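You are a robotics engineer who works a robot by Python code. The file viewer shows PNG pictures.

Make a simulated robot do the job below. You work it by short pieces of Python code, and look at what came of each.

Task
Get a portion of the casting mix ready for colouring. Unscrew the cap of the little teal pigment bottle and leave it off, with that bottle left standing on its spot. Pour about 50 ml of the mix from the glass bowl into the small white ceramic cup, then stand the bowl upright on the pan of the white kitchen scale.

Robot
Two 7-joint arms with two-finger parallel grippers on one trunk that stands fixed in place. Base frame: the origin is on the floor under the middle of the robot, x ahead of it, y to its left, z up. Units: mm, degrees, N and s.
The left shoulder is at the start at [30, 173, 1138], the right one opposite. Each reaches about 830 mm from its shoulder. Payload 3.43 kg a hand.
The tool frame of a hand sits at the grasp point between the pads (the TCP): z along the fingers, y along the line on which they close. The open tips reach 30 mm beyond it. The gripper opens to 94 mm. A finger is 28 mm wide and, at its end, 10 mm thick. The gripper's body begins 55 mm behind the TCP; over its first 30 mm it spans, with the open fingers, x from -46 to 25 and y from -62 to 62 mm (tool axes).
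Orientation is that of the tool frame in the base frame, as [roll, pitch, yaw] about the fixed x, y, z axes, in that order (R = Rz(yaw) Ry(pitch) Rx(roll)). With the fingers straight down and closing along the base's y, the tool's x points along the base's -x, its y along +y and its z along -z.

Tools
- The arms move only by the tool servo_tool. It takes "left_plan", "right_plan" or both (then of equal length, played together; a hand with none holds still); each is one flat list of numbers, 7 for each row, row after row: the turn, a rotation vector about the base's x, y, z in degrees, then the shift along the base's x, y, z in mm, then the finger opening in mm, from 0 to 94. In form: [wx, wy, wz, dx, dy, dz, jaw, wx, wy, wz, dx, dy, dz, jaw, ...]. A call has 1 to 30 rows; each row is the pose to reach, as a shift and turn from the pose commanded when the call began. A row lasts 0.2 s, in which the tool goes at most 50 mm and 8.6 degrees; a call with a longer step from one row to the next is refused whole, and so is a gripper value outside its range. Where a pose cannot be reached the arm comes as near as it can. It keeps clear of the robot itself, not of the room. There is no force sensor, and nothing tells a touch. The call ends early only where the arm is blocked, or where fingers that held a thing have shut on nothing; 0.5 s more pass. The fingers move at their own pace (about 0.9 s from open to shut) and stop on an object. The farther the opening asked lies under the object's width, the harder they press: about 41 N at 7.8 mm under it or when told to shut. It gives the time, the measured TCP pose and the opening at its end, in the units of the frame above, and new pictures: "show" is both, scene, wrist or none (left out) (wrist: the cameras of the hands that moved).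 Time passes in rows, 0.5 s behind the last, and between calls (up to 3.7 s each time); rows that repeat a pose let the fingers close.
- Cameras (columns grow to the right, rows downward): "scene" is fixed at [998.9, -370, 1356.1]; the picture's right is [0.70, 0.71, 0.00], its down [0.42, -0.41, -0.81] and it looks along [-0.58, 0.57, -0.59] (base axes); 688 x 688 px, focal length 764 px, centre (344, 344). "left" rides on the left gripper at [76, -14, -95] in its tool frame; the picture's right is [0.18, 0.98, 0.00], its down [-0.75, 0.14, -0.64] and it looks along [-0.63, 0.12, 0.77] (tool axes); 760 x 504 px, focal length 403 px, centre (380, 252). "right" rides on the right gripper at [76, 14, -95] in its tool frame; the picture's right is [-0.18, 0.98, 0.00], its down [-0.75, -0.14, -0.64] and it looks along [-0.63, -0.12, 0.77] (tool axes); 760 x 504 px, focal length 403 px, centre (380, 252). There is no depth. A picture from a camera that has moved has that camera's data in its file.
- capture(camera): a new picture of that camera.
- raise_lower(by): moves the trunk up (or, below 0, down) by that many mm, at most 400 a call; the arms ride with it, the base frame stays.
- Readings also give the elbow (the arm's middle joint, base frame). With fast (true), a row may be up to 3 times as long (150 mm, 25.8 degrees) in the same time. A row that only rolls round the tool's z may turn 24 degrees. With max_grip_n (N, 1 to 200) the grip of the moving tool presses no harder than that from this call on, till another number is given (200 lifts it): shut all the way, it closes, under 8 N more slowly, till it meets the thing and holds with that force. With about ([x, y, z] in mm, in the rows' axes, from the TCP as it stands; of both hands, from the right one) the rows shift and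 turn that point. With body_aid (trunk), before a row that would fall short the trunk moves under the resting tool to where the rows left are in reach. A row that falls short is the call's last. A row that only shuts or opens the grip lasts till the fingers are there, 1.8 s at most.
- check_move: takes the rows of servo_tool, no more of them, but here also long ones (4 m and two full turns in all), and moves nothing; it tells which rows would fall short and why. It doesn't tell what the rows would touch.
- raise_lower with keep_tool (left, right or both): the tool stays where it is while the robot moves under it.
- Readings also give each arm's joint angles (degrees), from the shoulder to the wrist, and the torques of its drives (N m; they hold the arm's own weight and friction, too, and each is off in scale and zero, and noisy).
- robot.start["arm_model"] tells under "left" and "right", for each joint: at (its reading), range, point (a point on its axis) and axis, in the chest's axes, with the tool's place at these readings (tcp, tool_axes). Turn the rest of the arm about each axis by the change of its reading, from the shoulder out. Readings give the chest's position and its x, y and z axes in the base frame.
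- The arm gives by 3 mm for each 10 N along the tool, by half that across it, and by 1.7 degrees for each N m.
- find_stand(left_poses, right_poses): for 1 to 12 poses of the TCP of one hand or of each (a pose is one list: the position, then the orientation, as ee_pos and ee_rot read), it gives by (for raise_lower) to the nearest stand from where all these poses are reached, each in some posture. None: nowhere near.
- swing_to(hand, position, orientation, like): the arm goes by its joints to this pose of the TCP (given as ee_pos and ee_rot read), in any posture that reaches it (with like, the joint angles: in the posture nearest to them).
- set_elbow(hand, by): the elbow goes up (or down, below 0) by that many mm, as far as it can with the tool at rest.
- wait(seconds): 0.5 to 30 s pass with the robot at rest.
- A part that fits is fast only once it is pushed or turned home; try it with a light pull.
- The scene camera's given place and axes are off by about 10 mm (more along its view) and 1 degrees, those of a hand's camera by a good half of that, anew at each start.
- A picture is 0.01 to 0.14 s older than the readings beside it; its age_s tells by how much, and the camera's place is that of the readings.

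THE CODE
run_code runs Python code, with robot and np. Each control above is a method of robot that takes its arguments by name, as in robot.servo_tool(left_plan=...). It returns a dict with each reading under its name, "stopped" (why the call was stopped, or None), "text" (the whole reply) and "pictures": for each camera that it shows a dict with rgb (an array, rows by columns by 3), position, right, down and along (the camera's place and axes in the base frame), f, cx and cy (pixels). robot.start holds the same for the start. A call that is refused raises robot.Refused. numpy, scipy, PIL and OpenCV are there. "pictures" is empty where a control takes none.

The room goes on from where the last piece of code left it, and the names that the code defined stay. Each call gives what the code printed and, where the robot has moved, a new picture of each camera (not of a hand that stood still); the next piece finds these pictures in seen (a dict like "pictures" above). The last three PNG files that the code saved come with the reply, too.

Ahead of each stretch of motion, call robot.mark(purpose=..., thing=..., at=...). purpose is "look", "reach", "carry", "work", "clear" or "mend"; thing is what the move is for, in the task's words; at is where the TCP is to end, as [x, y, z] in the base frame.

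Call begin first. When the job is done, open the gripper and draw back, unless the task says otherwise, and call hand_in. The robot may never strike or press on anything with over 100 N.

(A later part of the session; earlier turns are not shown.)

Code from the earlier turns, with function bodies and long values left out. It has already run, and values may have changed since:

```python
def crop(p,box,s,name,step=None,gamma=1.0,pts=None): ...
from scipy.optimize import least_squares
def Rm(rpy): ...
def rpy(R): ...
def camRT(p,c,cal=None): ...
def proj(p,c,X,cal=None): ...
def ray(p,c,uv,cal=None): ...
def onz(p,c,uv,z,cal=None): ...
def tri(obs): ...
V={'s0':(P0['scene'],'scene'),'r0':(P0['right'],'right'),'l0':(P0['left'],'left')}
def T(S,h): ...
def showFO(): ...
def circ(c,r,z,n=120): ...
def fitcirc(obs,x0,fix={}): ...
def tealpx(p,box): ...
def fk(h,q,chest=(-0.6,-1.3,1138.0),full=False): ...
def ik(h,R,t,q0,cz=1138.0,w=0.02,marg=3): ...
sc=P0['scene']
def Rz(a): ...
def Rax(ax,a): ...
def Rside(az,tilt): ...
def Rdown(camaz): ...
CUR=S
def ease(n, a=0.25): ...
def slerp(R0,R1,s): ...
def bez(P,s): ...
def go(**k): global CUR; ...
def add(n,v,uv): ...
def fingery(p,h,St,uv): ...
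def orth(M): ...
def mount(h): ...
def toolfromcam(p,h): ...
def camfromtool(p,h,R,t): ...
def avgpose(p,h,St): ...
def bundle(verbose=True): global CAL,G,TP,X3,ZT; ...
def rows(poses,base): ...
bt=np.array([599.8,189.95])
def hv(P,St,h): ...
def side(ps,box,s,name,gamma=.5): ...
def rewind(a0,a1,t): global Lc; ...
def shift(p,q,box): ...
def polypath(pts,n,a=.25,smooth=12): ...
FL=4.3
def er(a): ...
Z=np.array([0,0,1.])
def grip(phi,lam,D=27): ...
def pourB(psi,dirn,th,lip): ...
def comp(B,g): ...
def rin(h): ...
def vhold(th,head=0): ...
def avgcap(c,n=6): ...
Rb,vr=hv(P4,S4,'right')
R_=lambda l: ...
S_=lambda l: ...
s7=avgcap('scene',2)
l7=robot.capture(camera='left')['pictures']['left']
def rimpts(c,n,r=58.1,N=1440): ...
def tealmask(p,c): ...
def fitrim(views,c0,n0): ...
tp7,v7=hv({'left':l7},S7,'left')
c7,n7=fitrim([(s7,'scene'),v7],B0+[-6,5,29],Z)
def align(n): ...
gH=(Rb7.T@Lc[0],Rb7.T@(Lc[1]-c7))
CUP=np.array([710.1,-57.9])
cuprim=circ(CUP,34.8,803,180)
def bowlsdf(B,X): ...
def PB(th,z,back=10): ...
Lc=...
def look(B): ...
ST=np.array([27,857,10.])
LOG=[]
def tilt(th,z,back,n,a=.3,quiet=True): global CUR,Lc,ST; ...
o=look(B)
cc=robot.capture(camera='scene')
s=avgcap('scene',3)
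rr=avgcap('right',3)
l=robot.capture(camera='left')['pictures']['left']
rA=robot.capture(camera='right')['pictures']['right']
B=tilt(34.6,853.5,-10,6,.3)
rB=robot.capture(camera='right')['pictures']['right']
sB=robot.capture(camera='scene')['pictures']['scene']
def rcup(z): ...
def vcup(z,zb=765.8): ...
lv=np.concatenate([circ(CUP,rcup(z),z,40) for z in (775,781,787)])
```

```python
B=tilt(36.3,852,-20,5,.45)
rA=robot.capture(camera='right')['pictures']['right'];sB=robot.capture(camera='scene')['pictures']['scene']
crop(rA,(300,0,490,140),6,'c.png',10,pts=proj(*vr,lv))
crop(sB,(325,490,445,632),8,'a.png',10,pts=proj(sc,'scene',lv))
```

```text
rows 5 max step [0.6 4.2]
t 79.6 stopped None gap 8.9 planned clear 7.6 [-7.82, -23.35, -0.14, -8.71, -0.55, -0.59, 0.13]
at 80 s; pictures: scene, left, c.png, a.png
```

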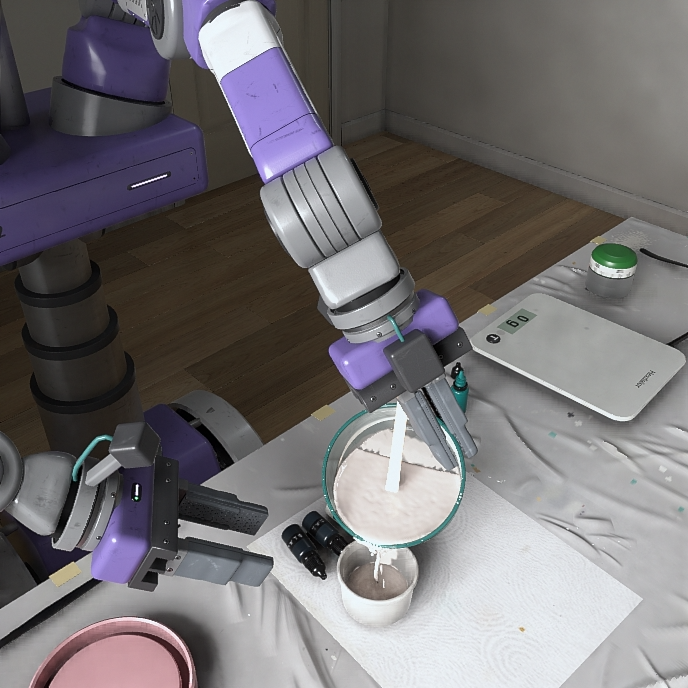

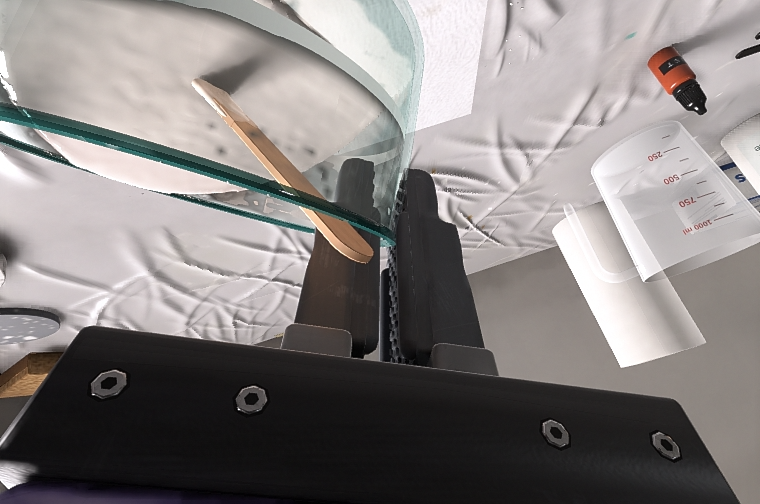

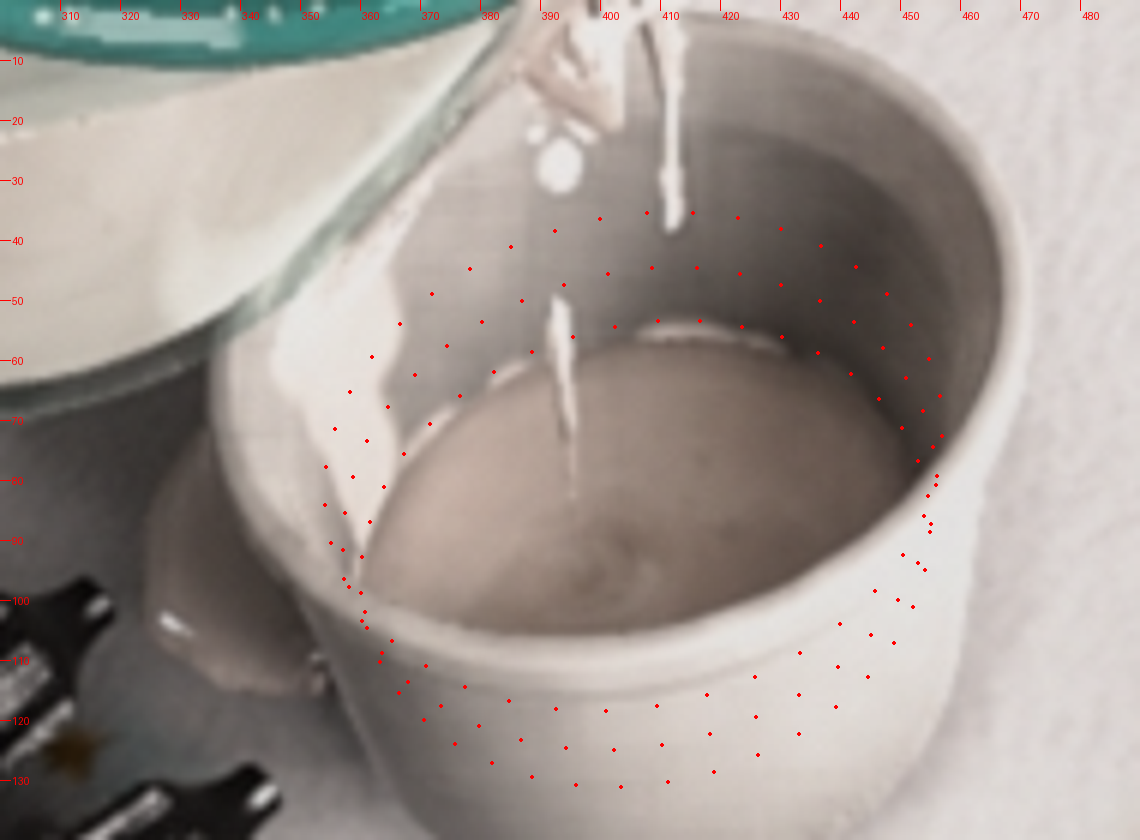

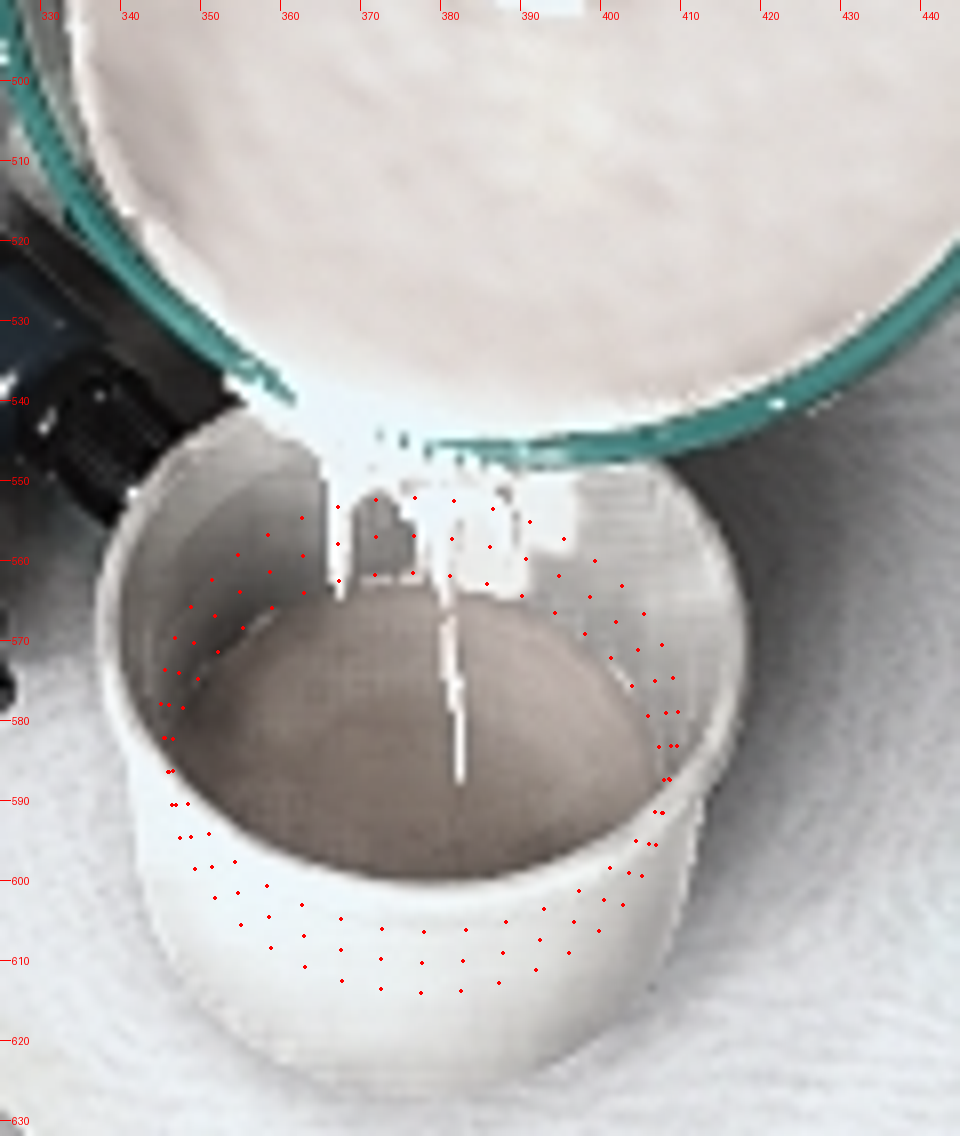

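```python
B=tilt(37.6,851,-21,5,.3)
rC=robot.capture(camera='right')['pictures']['right']
from scipy.ndimage import map_coordinates,gaussian_filter1d
def level(p,view,azs):
    zs=np.arange(766,800,.25);a=np.asarray(p['rgb'],float);ch=(a[...,0]-a[...,2])/(a.sum(2)+1);pr=[]
    for z in zs:
        uv=proj(*view,np.array([np.r_[CUP,z]+rcup(z)*er(t) for t in azs]))-.5
        pr.append(np.median(map_coordinates(ch,[uv[:,1],uv[:,0]],order=1)))
    d=gaussian_filter1d(np.array(pr),3,order=1);z=zs[d.argmin()];return z,round(vcup(z),1)
AZS=np.arange(5,55,3)
print([level(p,vr,AZS) for p in (rB,rA,rC)])
crop(rC,(300,0,490,140),6,'c.png',10,pts=proj(*vr,lv))
```

```text
rows 5 max step [0.4 0.8]
t 84.8 stopped None gap 8.9 planned clear 9.2 [-7.72, -24.29, -0.44, -8.42, -0.68, -0.63, 0.11]
[(np.float64(768.75), np.float64(6.4)), (np.float64(773.0), np.float64(15.9)), (np.float64(780.5), np.float64(33.4))]
at 85 s; pictures: scene, c.png
```

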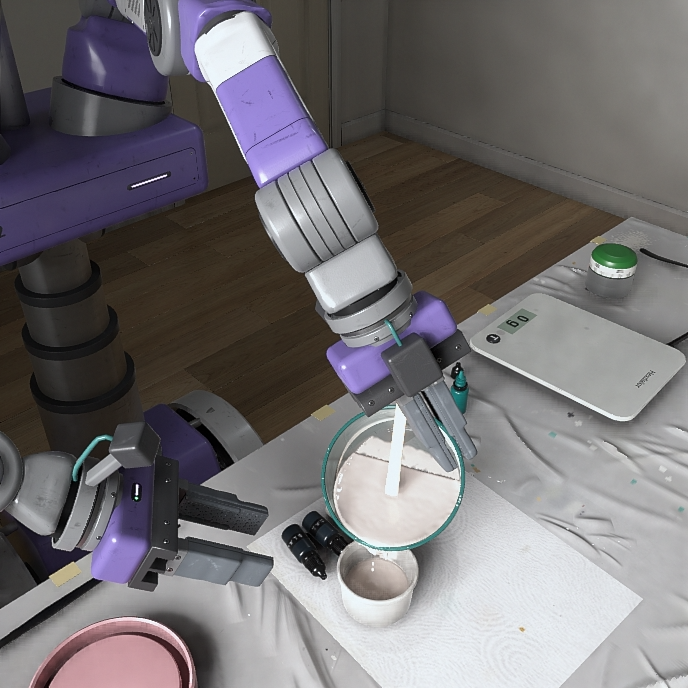

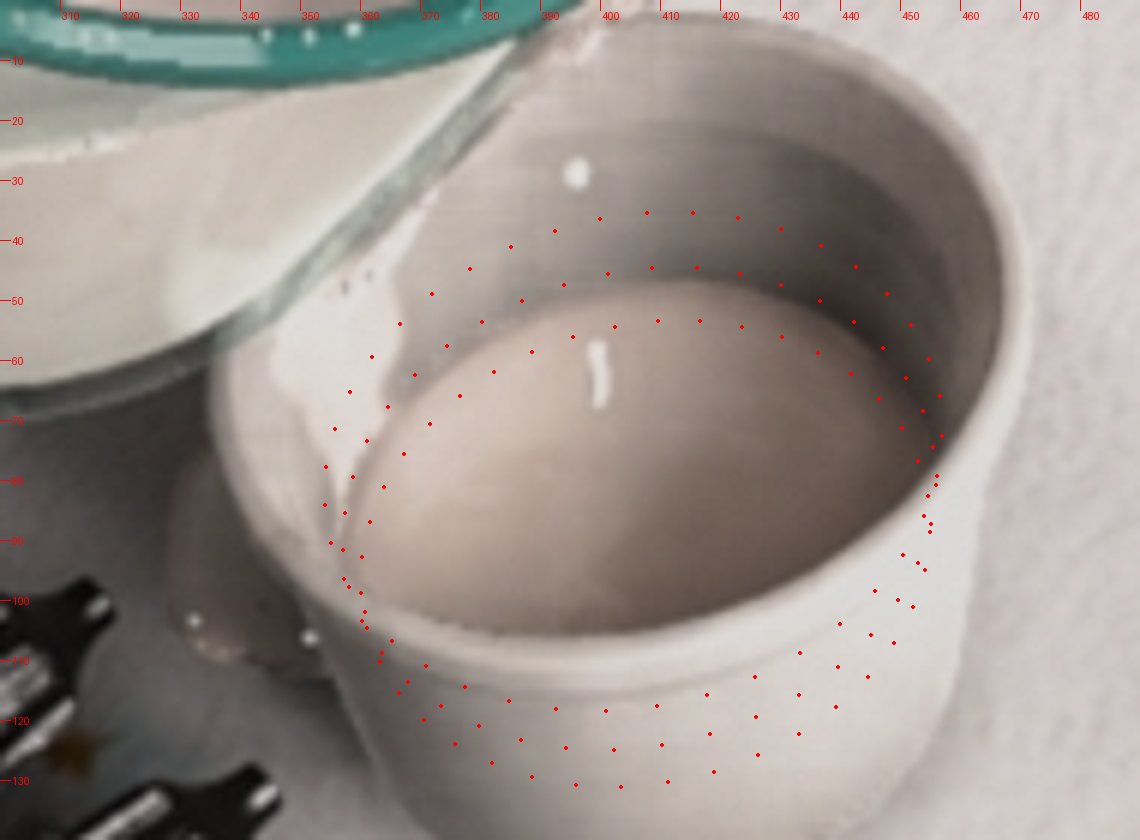

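```python
for i in range(8):
    rC=robot.capture(camera='right')['pictures']['right'];z,v=level(rC,vr,AZS);print(z,v)
    if v>=45.5 or v<30: break
    B=tilt(ST[0]+(0.6 if v<41 else 0.35),ST[1]-.2,-21,3 if v<41 else 2,.3)
B=tilt(26,859,-17,7,.35)
rD=robot.capture(camera='right')['pictures']['right'];sD=robot.capture(camera='scene')['pictures']['scene']
print(level(rD,vr,AZS),level(sD,(sc,'scene'),np.arange(150,200,3)))
crop(rD,(280,0,490,140),5,'c.png',10,pts=proj(*vr,lv))
crop(sD,(325,490,445,632),8,'a.png',10,pts=proj(sc,'scene',lv))
```

```text
782.5 38.2
rows 3 max step [0.3 0.5]
t 89.9 stopped None gap 8.9 planned clear 9.2 [-7.44, -23.82, -0.44, -8.07, -0.61, -0.51, 0.03]
783.75 41.2
rows 2 max step [0.2 0.3]
t 90.8 stopped None gap 8.9 planned clear 9.4 [-7.49, -23.7, -0.93, -7.88, -0.75, -0.62, 0.12]
783.25 40.0
rows 3 max step [0.3 0.5]
t 92.1 stopped None gap 8.9 planned clear 9.5 [-7.43, -24.03, -0.04, -7.8, -0.59, -0.47, 0.03]
785.25 44.8
rows 2 max step [0.2 0.3]
t 92.7 stopped None gap 8.9 planned clear 9.6 [-7.52, -23.5, -0.31, -8.29, -0.68, -0.53, 0.09]
785.0 44.2
rows 2 max step [0.2 0.3]
t 93.9 stopped None gap 8.9 planned clear 9.6 [-7.37, -23.65, -0.44, -8.27, -0.72, -0.46, 0.11]
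786.25 47.3
rows 7 max step [3.  4.9]
t 95.8 stopped None gap 8.9 planned clear 9.4 [-7.42, -22.43, 0.14, -8.12, -0.3, -0.72, 0.12]
(np.float64(786.75), np.float64(48.5)) (np.float64(786.5), np.float64(47.9))
at 96 s; pictures: scene, left, c.png, a.png
```

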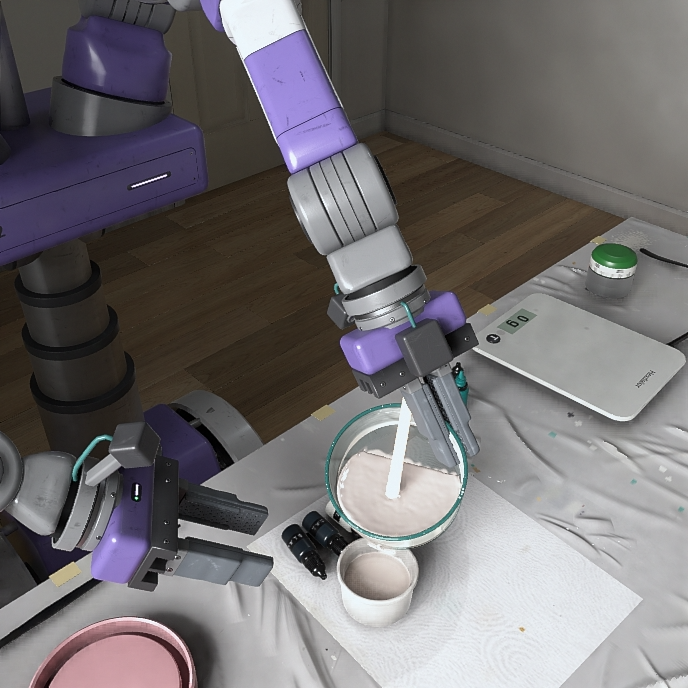

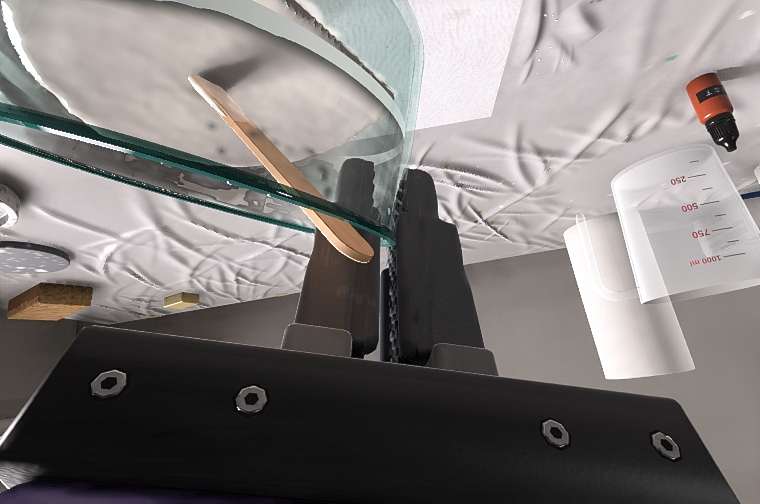

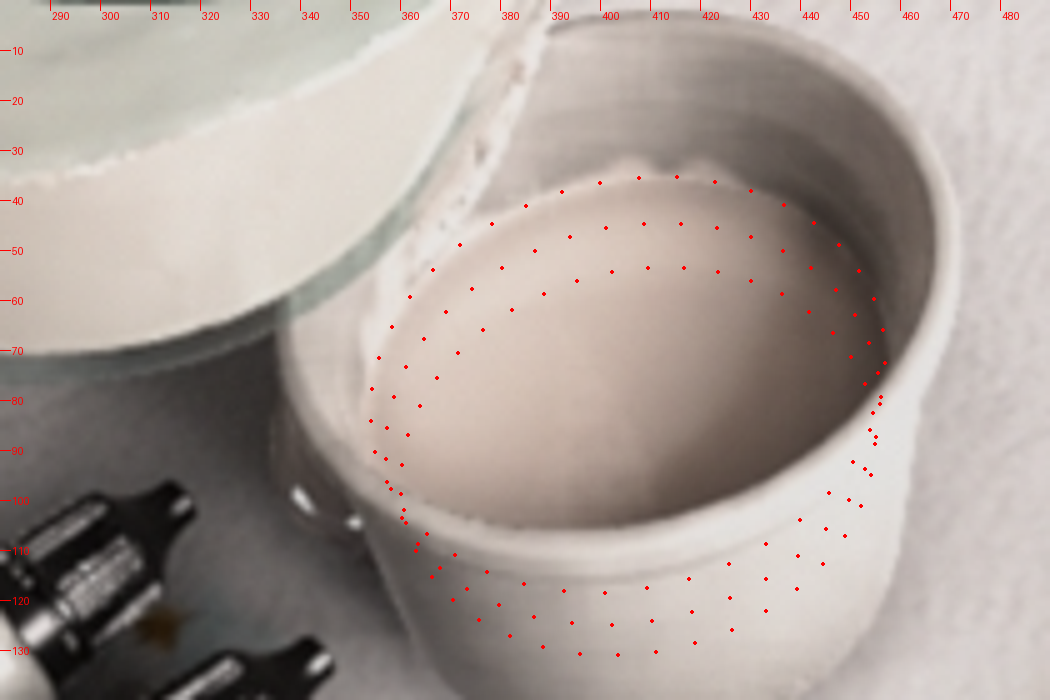

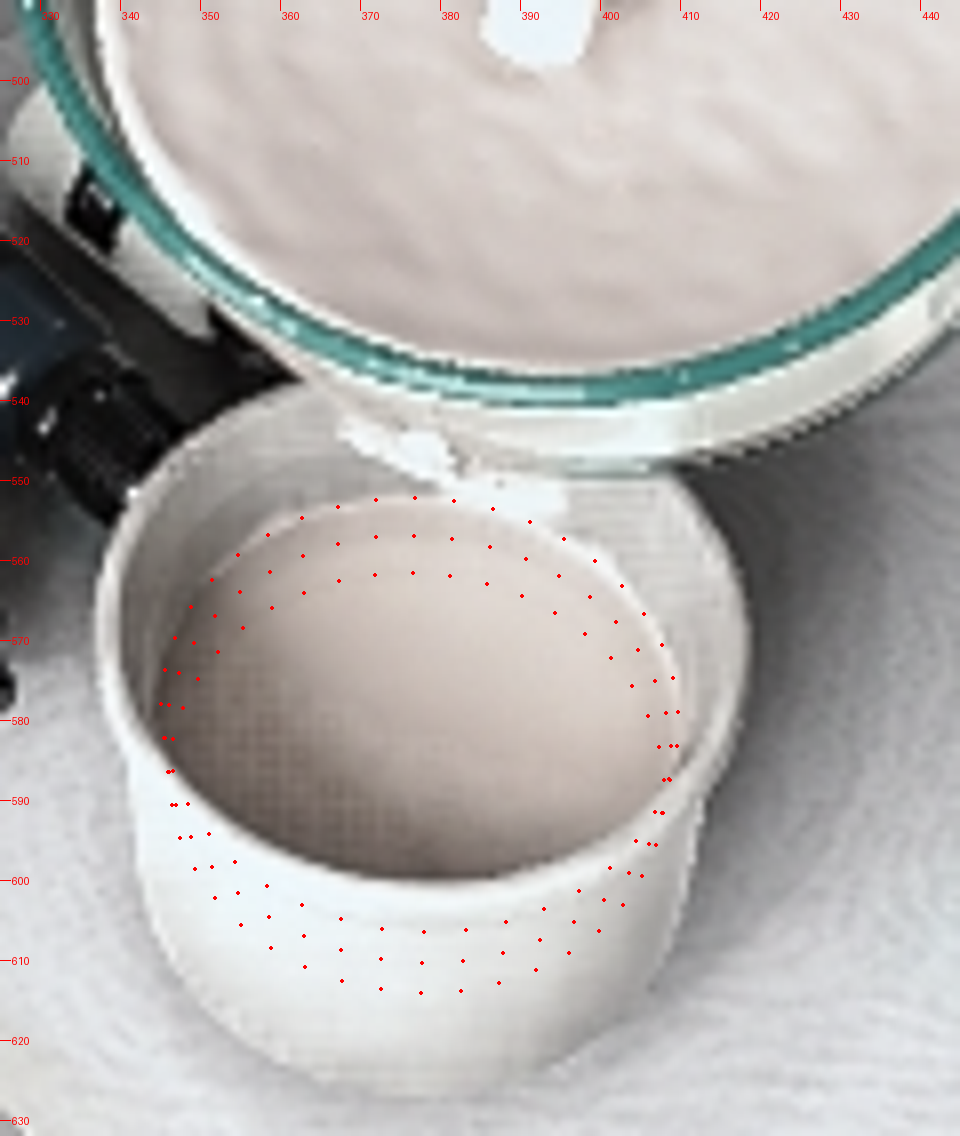

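```python
rF=avgcap('right',3);sF=avgcap('scene',3)
print(level(rF,vr,AZS),level(sF,(sc,'scene'),np.arange(150,200,3)))
side([rD,rF],(300,0,480,130),4,'b.png',gamma=1.3)
side([sD,sF],(330,500,440,632),6,'a.png',gamma=1.5)
print([(th,round(vhold(th),1)) for th in (32.6,36.9,38.2,40.4)])
```

```text
(np.float64(786.75), np.float64(48.5)) (np.float64(786.75), np.float64(48.5))
[(32.6, np.float64(194.7)), (36.9, np.float64(157.6)), (38.2, np.float64(147.8)), (40.4, np.float64(132.4))]
at 100 s; pictures: b.png, a.png
```

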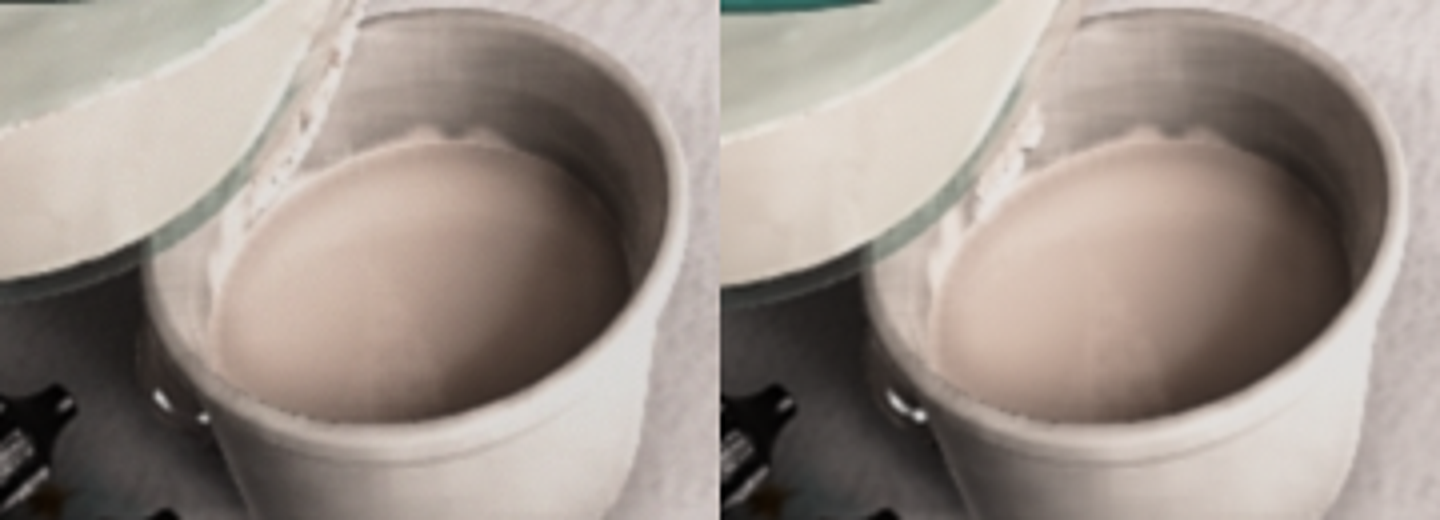

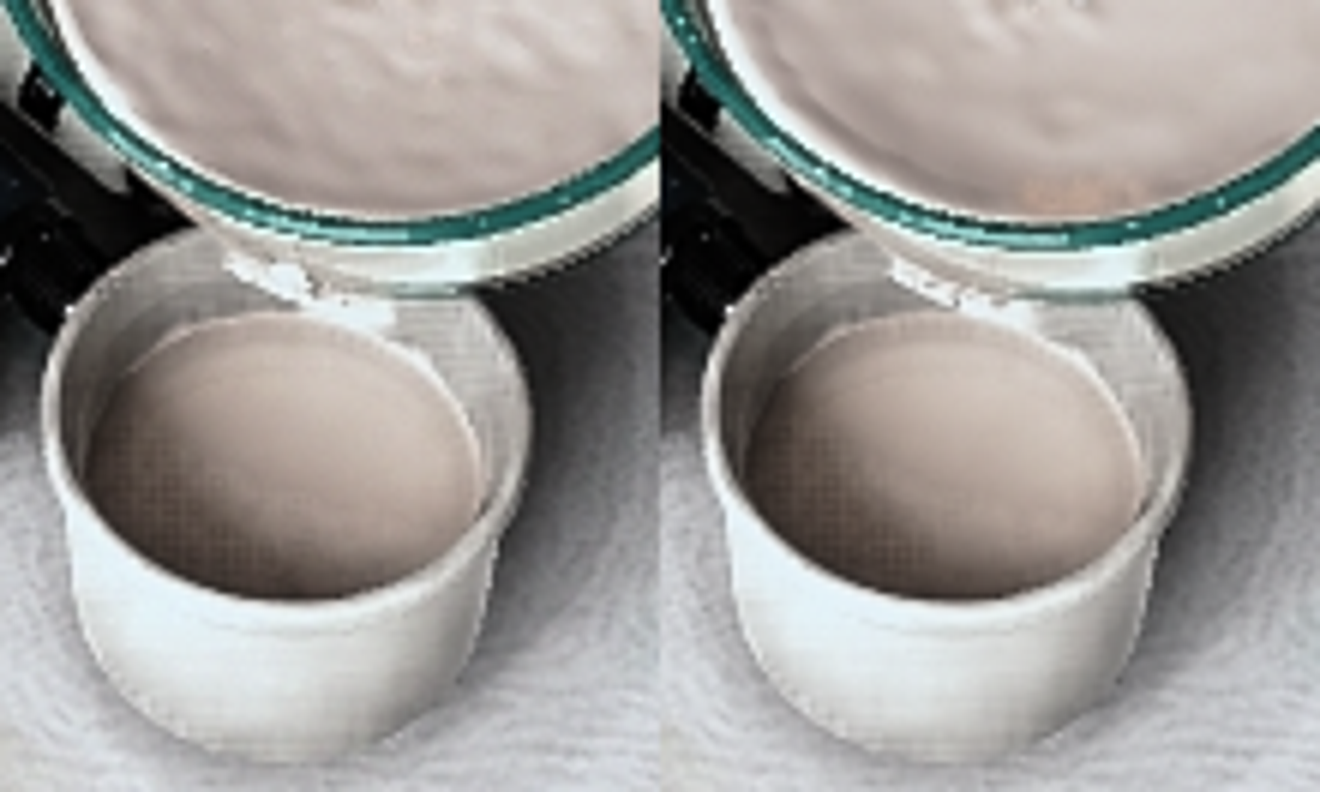

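```python
robot.mark(purpose='work',thing='casting mix from the glass bowl into the white cup',at=comp(PB(9,868,-12),gH)[1].tolist())
B=tilt(9,868,-12,9,.4)
rG=robot.capture(camera='right')['pictures']['right'];sG=robot.capture(camera='scene')['pictures']['scene']
robot.wait(seconds=3)
rH=robot.capture(camera='right')['pictures']['right'];sH=robot.capture(camera='scene')['pictures']['scene']
side([rG,rH],(300,0,480,130),4,'b.png',gamma=1.3)
side([sG,sH],(325,490,445,632),6,'a.png',gamma=1.5)
print(level(rH,vr,AZS-15),level(sH,(sc,'scene'),np.arange(170,215,3)))
```

```text
rows 9 max step [3.1 4.8]
t 102.2 stopped None gap 8.9 planned clear 9.3 [-7.41, -21.82, 0.71, -7.25, 0.18, -1.32, 0.19]
(np.float64(773.5), np.float64(17.1)) (np.float64(787.25), np.float64(49.7))
at 105 s; pictures: scene, left, b.png, a.png
```

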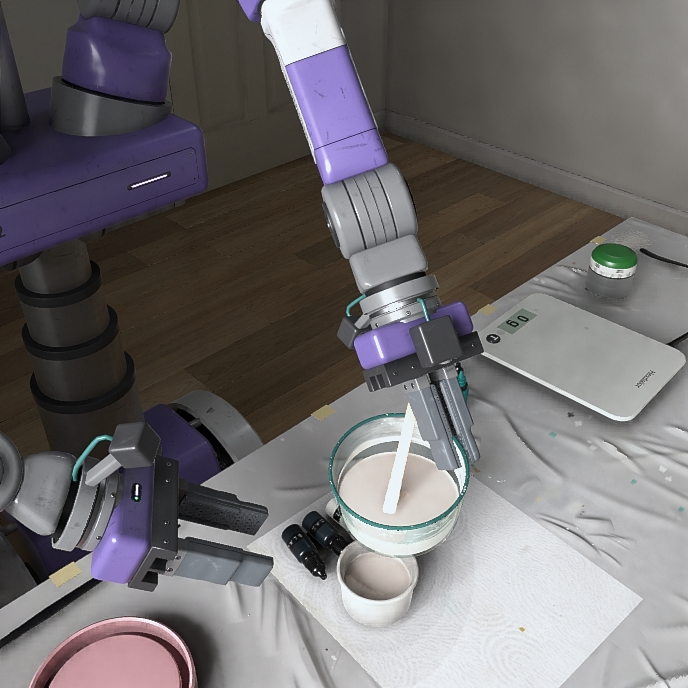

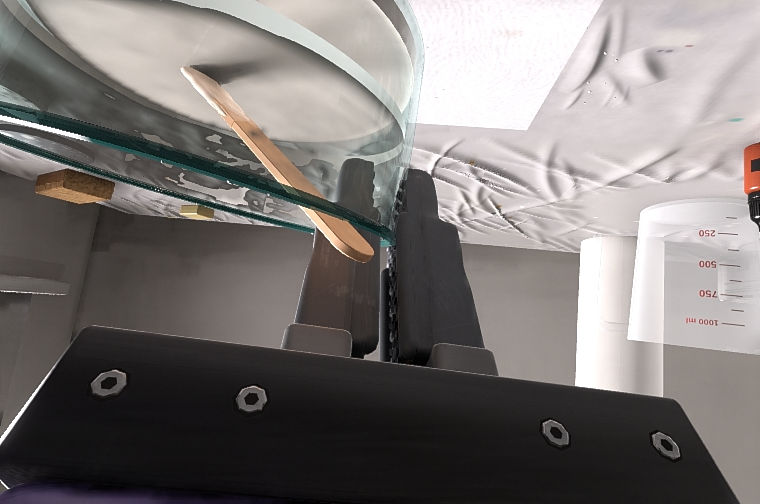

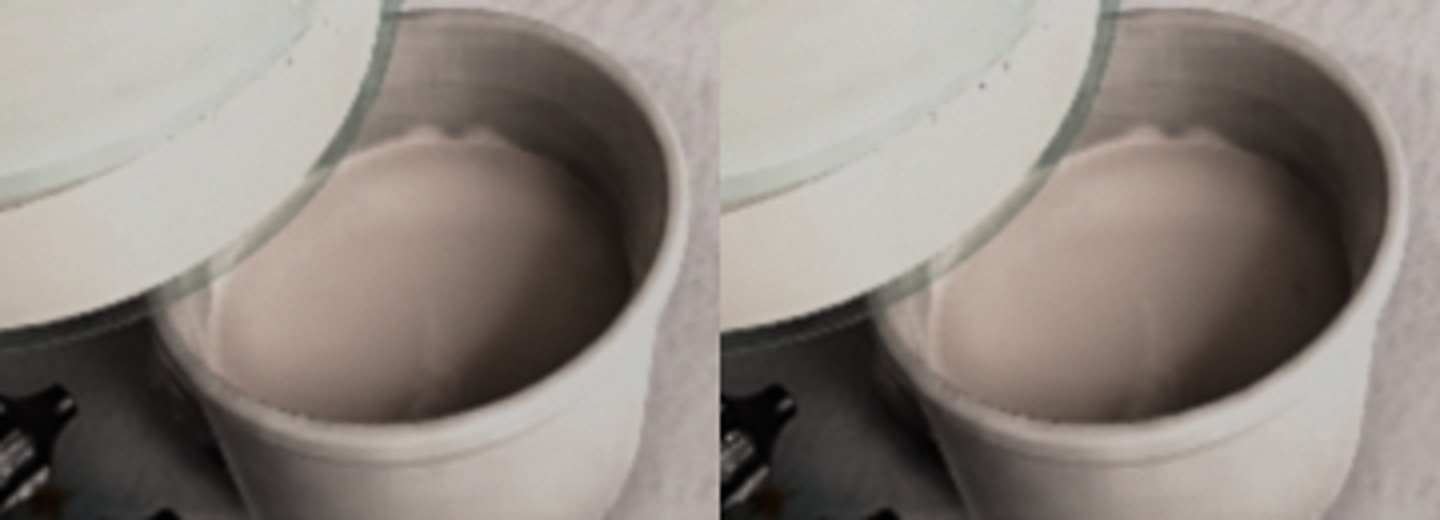

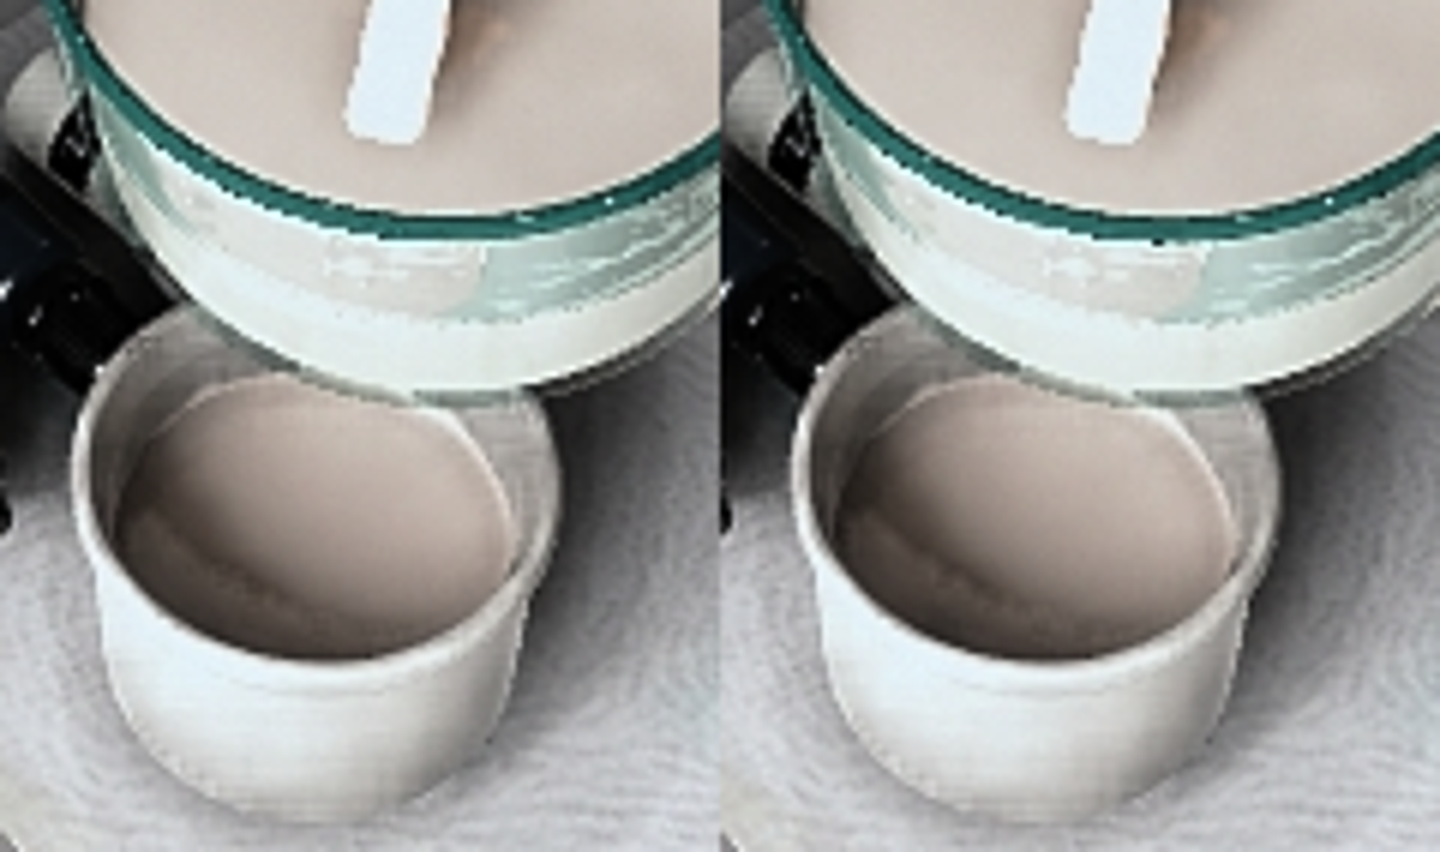

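```python
l9=avgcap('left',2);s9=avgcap('scene',2)
tp9,v9=hv({'left':l9},CUR,'left');c9,n9=fitrim([(s9,'scene'),v9],B[1],B[0][:,2])
def surf(c,n,depth,N=90):
    R=align(n);zl=(c-n*depth)[2];out=[]
    for a in np.linspace(0,360,N,endpoint=False):
        p0=c+R@(56.4*er(a));d=R@(-Z-np.tan(np.radians(FL))*er(a));out.append(p0+d*(zl-p0[2])/d[2])
    return np.array(out)
crop(l7,(0,0,430,200),3,'a.png',20,pts=proj(*v7,surf(c7,n7,33.5)),gamma=1.3)
crop(l9,(0,0,430,200),3,'b.png',20,pts=proj(*v9,surf(c9,n9,39.2)),gamma=1.3)
for uv in [(286,93),(450,114),(410,271),(287,257)]: print('scale',onz(*V['l0'],uv,778.5))
print({k:X3[k] for k in ('T','dot','dispA','dispB')})
```

```text
rim [690.33 -15.39 877.61] tilt 9.5 dir 295 rms 0.95 [572, 552]
scale [535.15 280.65 778.5 ]
scale [523.33 446.9  778.5 ]
scale [743.23 459.01 778.5 ]
scale [751.86 292.01 778.5 ]
{'T': array([557.19, 310.67, 779.3 ]), 'dot': array([625.53, 416.62, 777.99]), 'dispA': array([567.73, 336.14, 778.92]), 'dispB': array([564.64, 395.71, 778.27])}
at 105 s; pictures: a.png, b.png
```

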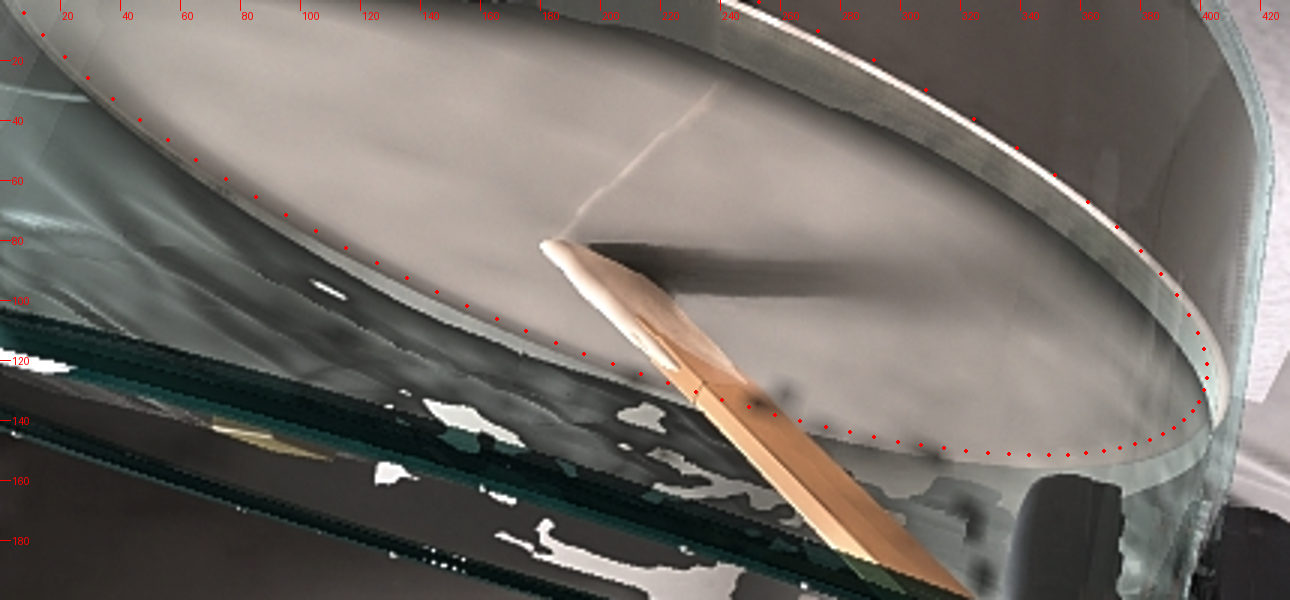

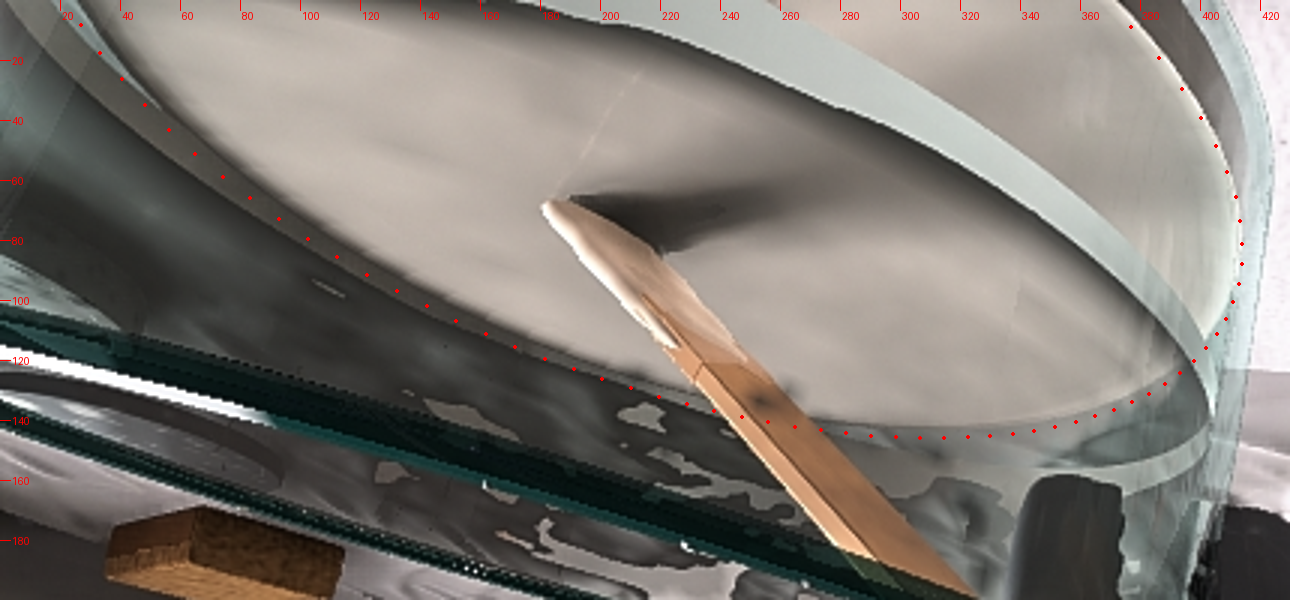

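```python
e7=np.array([(30,30),(95,100),(200,185),(300,245),(400,295),(520,343),(650,388),(830,435),(950,457),(1030,464),(1130,452),(1190,420),(1212,380),(1195,300),(1130,232),(1050,172),(950,112),(850,58),(750,10)])/3
e9=np.array([(105,15),(160,95),(230,165),(320,232),(420,292),(520,338),(650,383),(830,417),(950,425),(1060,415),(1150,385),(1205,335),(1238,260),(1235,180),(1205,110),(1165,55),(1120,5)])/3
def fitlev(view,c,n,e,free=True):
    R=align(n)
    def f(x):
        q=(onz(*view,e,(c-n*x[0])[2])-c)@R;return np.r_[np.hypot(q[:,0],q[:,1])-(x[1]+q[:,2]*np.tan(np.radians(FL))),(x[1]-56.4)*(0 if free else 100)]
    s=least_squares(f,[35,56.4]);return s.x,s.fun[:-1].round(1)
for fr in (True,False): print(fitlev(v7,c7,n7,e7,fr),'\n',fitlev(v9,c9,n9,e9,fr))
crop(s7,(385,415,535,565),7,'a.png',10,pts=proj(sc,'scene',surf(c7,n7,33)),gamma=2.5)
crop(s9,(322,408,477,563),7,'b.png',10,pts=proj(sc,'scene',surf(c9,n9,40)),gamma=2.5)
r9=avgcap('right',3)
crop(r9,(320,0,490,130),7,'c.png',10,pts=proj(*vr,circ(CUP,rcup(786.7),786.7,40)),gamma=.8)
```

```text
(array([32.23, 57.51]), array([-2. , -1.2,  1.3,  2.6,  3.1,  1.4, -0.1, -2.3, -1.7, -1.2, -1.9, -1.4, -0.4,  1.5,  1.3,  0.9,  0.2, -0.1, -0.2])) 
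 (array([40.59, 55.95]), array([-0.8, -0.3,  0.2,  0.4,  0.8,  0.7,  0.2, -1.4, -0.8,  0.1,  0.7, -0. , -0.1,  0.2,  0.2, -0.1, -0.2]))
(array([32.03, 56.4 ]), array([-1.1, -0.5,  1.8,  3. ,  3.4,  1.6,  0. , -2. , -1.3, -0.7, -1.1, -0.4,  0.8,  2.8,  2.7,  2.3,  1.7,  1.4,  1.3])) 
 (array([40.77, 56.4 ]), array([-1.1, -0.5,  0.1,  0.3,  0.8,  0.7,  0.2, -1.4, -0.8,  0. ,  0.4, -0.4, -0.5, -0.3, -0.4, -0.7, -0.8]))
at 105 s; pictures: a.png, b.png, c.png
```

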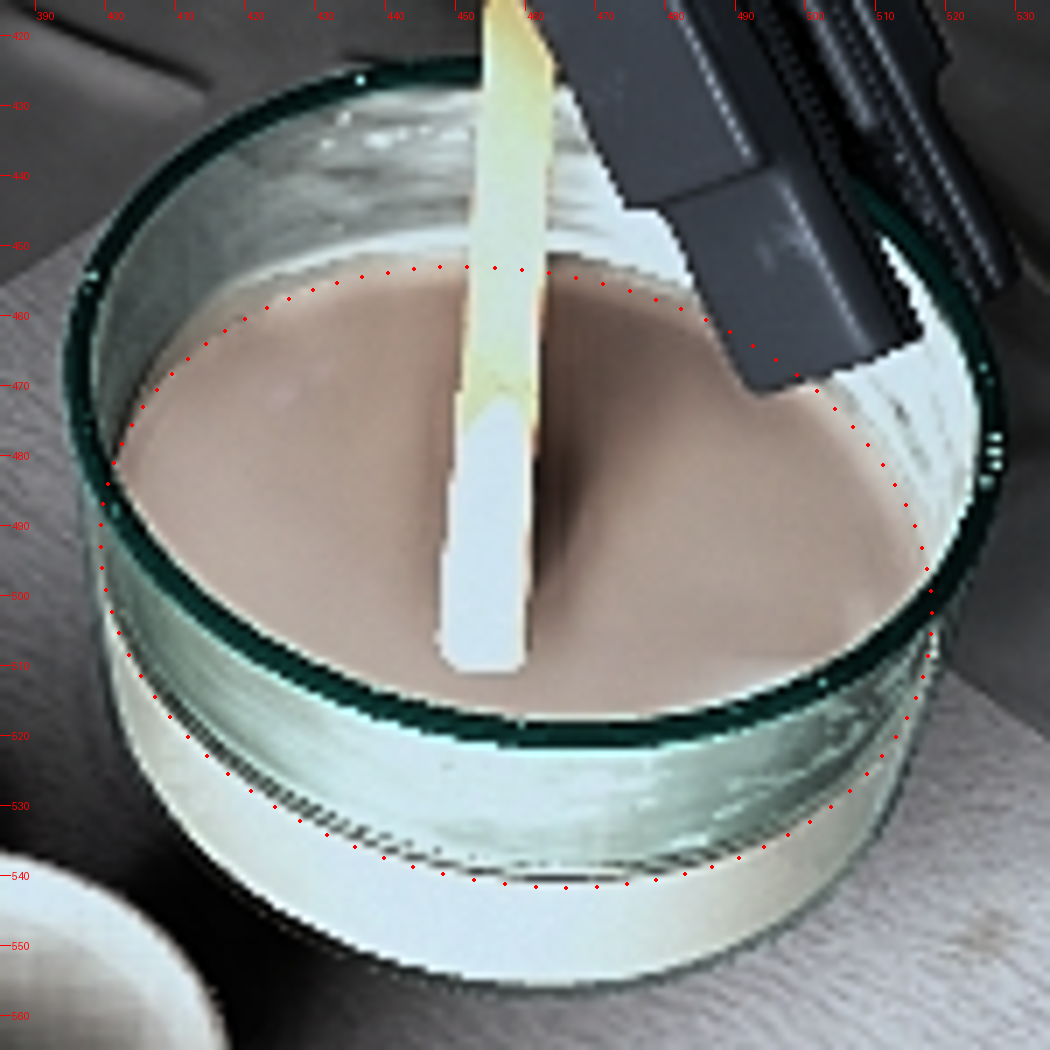

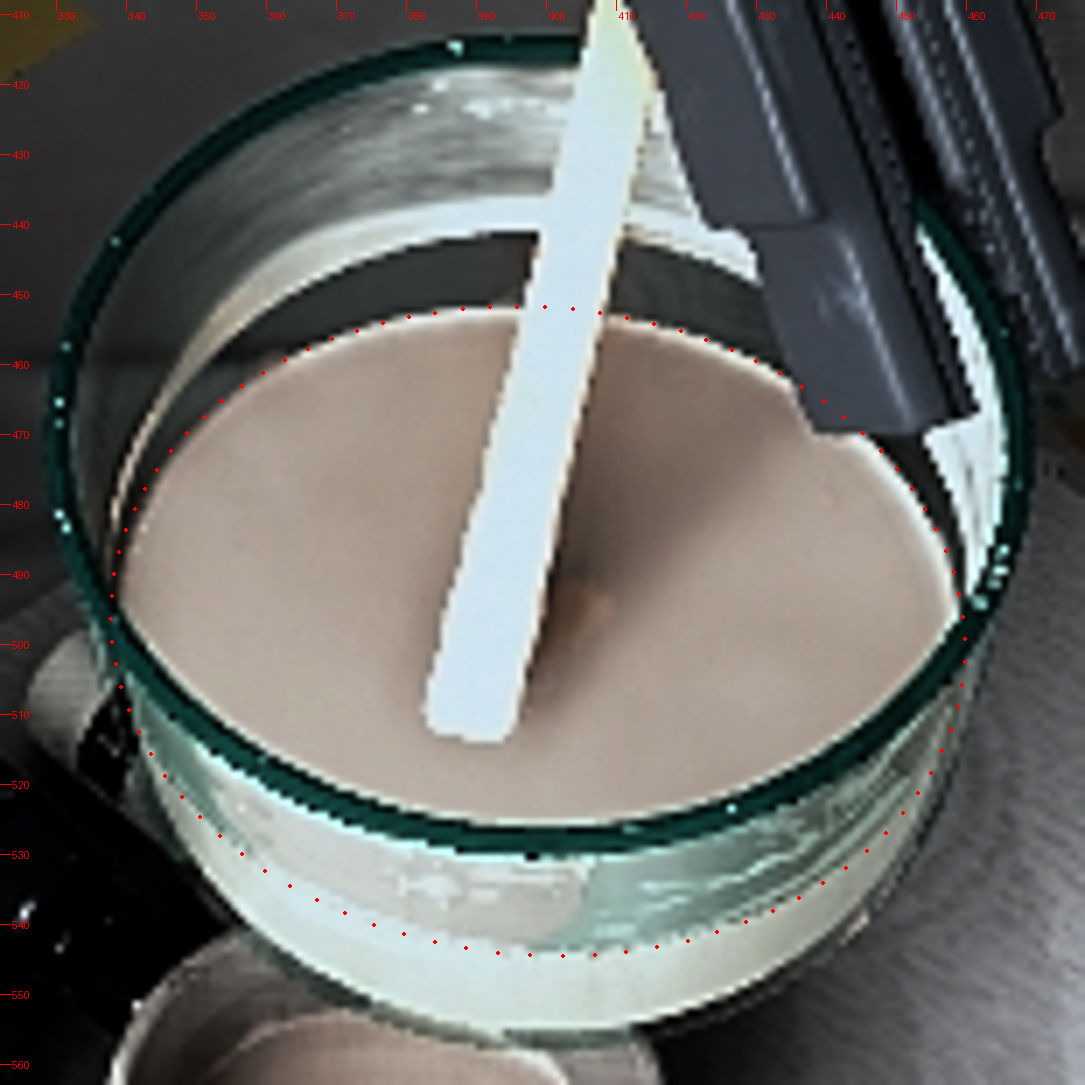

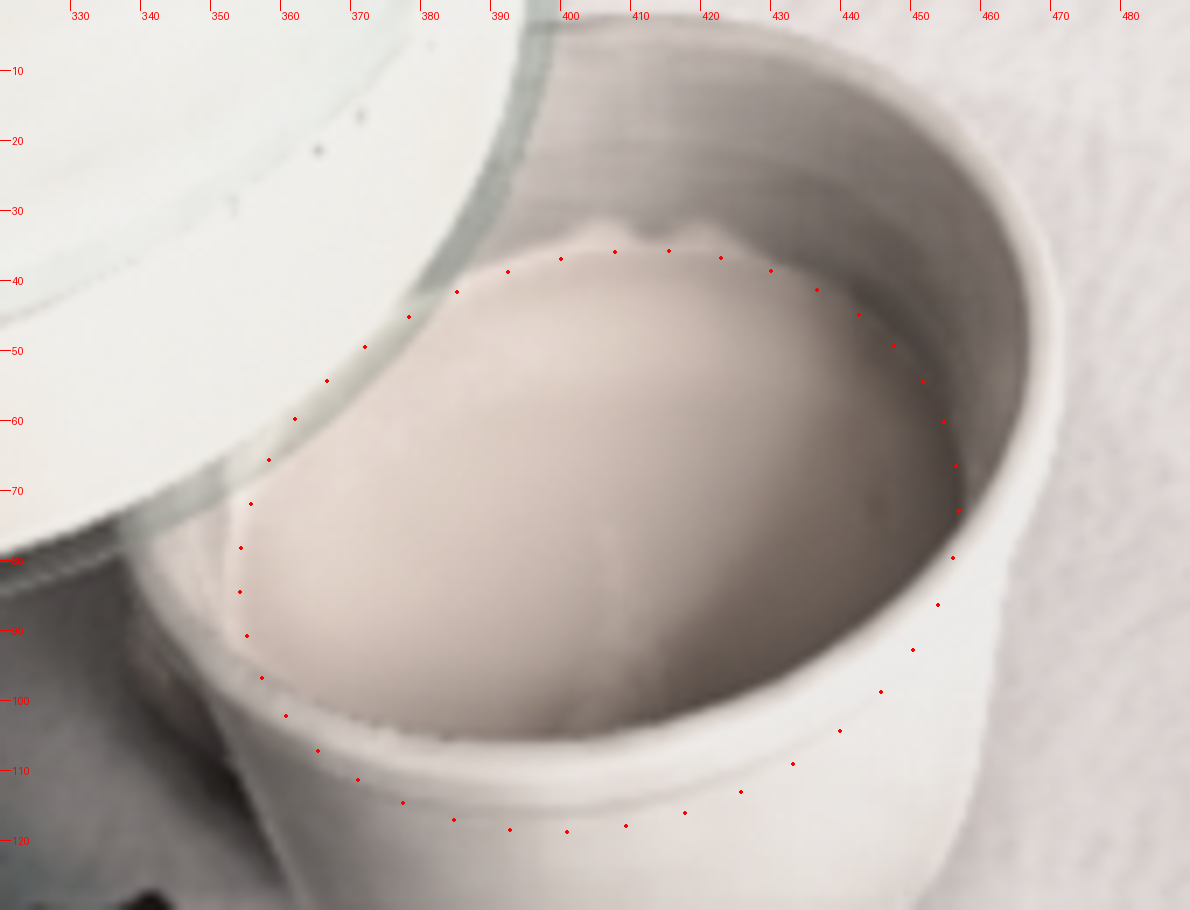

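```python
def rot_between(a,b): ax=np.cross(a,b);return Rax(ax,np.degrees(np.arcsin(np.linalg.norm(ax))))
Ba=(rot_between(B[0][:,2],n9)@B[0],c9)
gH2=(Ba[0].T@Lc[0],Ba[0].T@(Lc[1]-c9))
SC=np.array([652,370,837.9]);Bb=(Rz(3),SC+[0,0,8])
Bs=[(slerp(Ba[0],Bb[0],0)  ,None)]
Bs=[]
for s in ease(30,.4):
    u=min(1,s/.3);u=u*(2-u)
    Rl=slerp(Ba[0],Rz(-10),u)
    Bs.append((Rz(13*s)@Rl,bez([c9,[700,70,918],[668,360,925],Bb[1]],s)))
print(np.array([bowlsdf(b,cuprim).min() for b in Bs])[:12],min(bowlsdf(b,np.array([[*bt,821]])).min() for b in Bs))
pl=[(*comp(b,gH2),0) for b in Bs]
print(min(np.linalg.norm(t+R@np.array([88,-14,-92])-np.r_[bt,821]) for R,t,j in pl))
a=rows(pl,Lc);c=robot.check_move(left_plan=a)['text'];print(c)
if c.startswith('every'):
    robot.mark(purpose='carry',thing='glass bowl',at=(pl[-1][1]-[0,0,8]).tolist())
    r=go(left_plan=a);Lc=pl[-1][:2]
    l10=robot.capture(camera='left')['pictures']['left'];s10=robot.capture(camera='scene')['pictures']['scene'];r10=robot.capture(camera='right')['pictures']['right']
    tp10,v10=hv({'left':l10},CUR,'left');c10,n10=fitrim([(s10,'scene'),v10],Bb[1],Z)
    crop(r10,(250,0,500,170),5,'a.png',10);crop(s10,(300,480,480,640),6,'b.png',10,gamma=1.5)
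```

```text
[  9.94  10.88  12.44  14.64  17.44  20.82  24.85  31.78  43.22  59.19  79.48 103.81] 41.61565038738001
90.8130064646403
rows 30 max step [ 1.3 28.8]
every row is in reach
time_s: 112.3
left_ee_pos: [646.3, 424.8, 850.6]
left_ee_rot: [-171.4, 48.7, -176.8]
left_finger_gap: 8.9
left_joint angles: [56.5, 73.2, 47.4, 65.7, -61.2, 12.7, -9.6]
left_joint torques: [-5.89, -20.92, 8.01, -1.99, 0.38, -1.53, 0.27]
left_elbow: [225.0, 428.0, 1118.6]
right_ee_pos: [628.9, -148.5, 846.0]
right_ee_rot: [-179.7, -59.9, 55.2]
right_finger_gap: 42.4
right_joint angles: [31.8, 72.8, 21.3, 70.6, 45.3, 31.7, 52.8]
right_joint torques: [-6.18, -23.93, 6.59, -2.93, 0.38, 0.52, 0.08]
right_elbow: [308.4, -341.5, 1145.6]
left joints allow a turn about the tool's z of: [170.0, -280.0]
trunk travel left (down, up): [-255.0, 155.0]
chest position: [0.0, 0.7, 1138.0]
chest axes: [[1.0, 0.0, -0.0003], [0.0, 1.0, -0.0002], [0.0003, 0.0002, 1.0]]
rim [652.52 368.19 845.86] tilt 0.3 dir 163 rms 0.73 [307, 525]
at 112 s; pictures: scene, left, a.png, b.png
```

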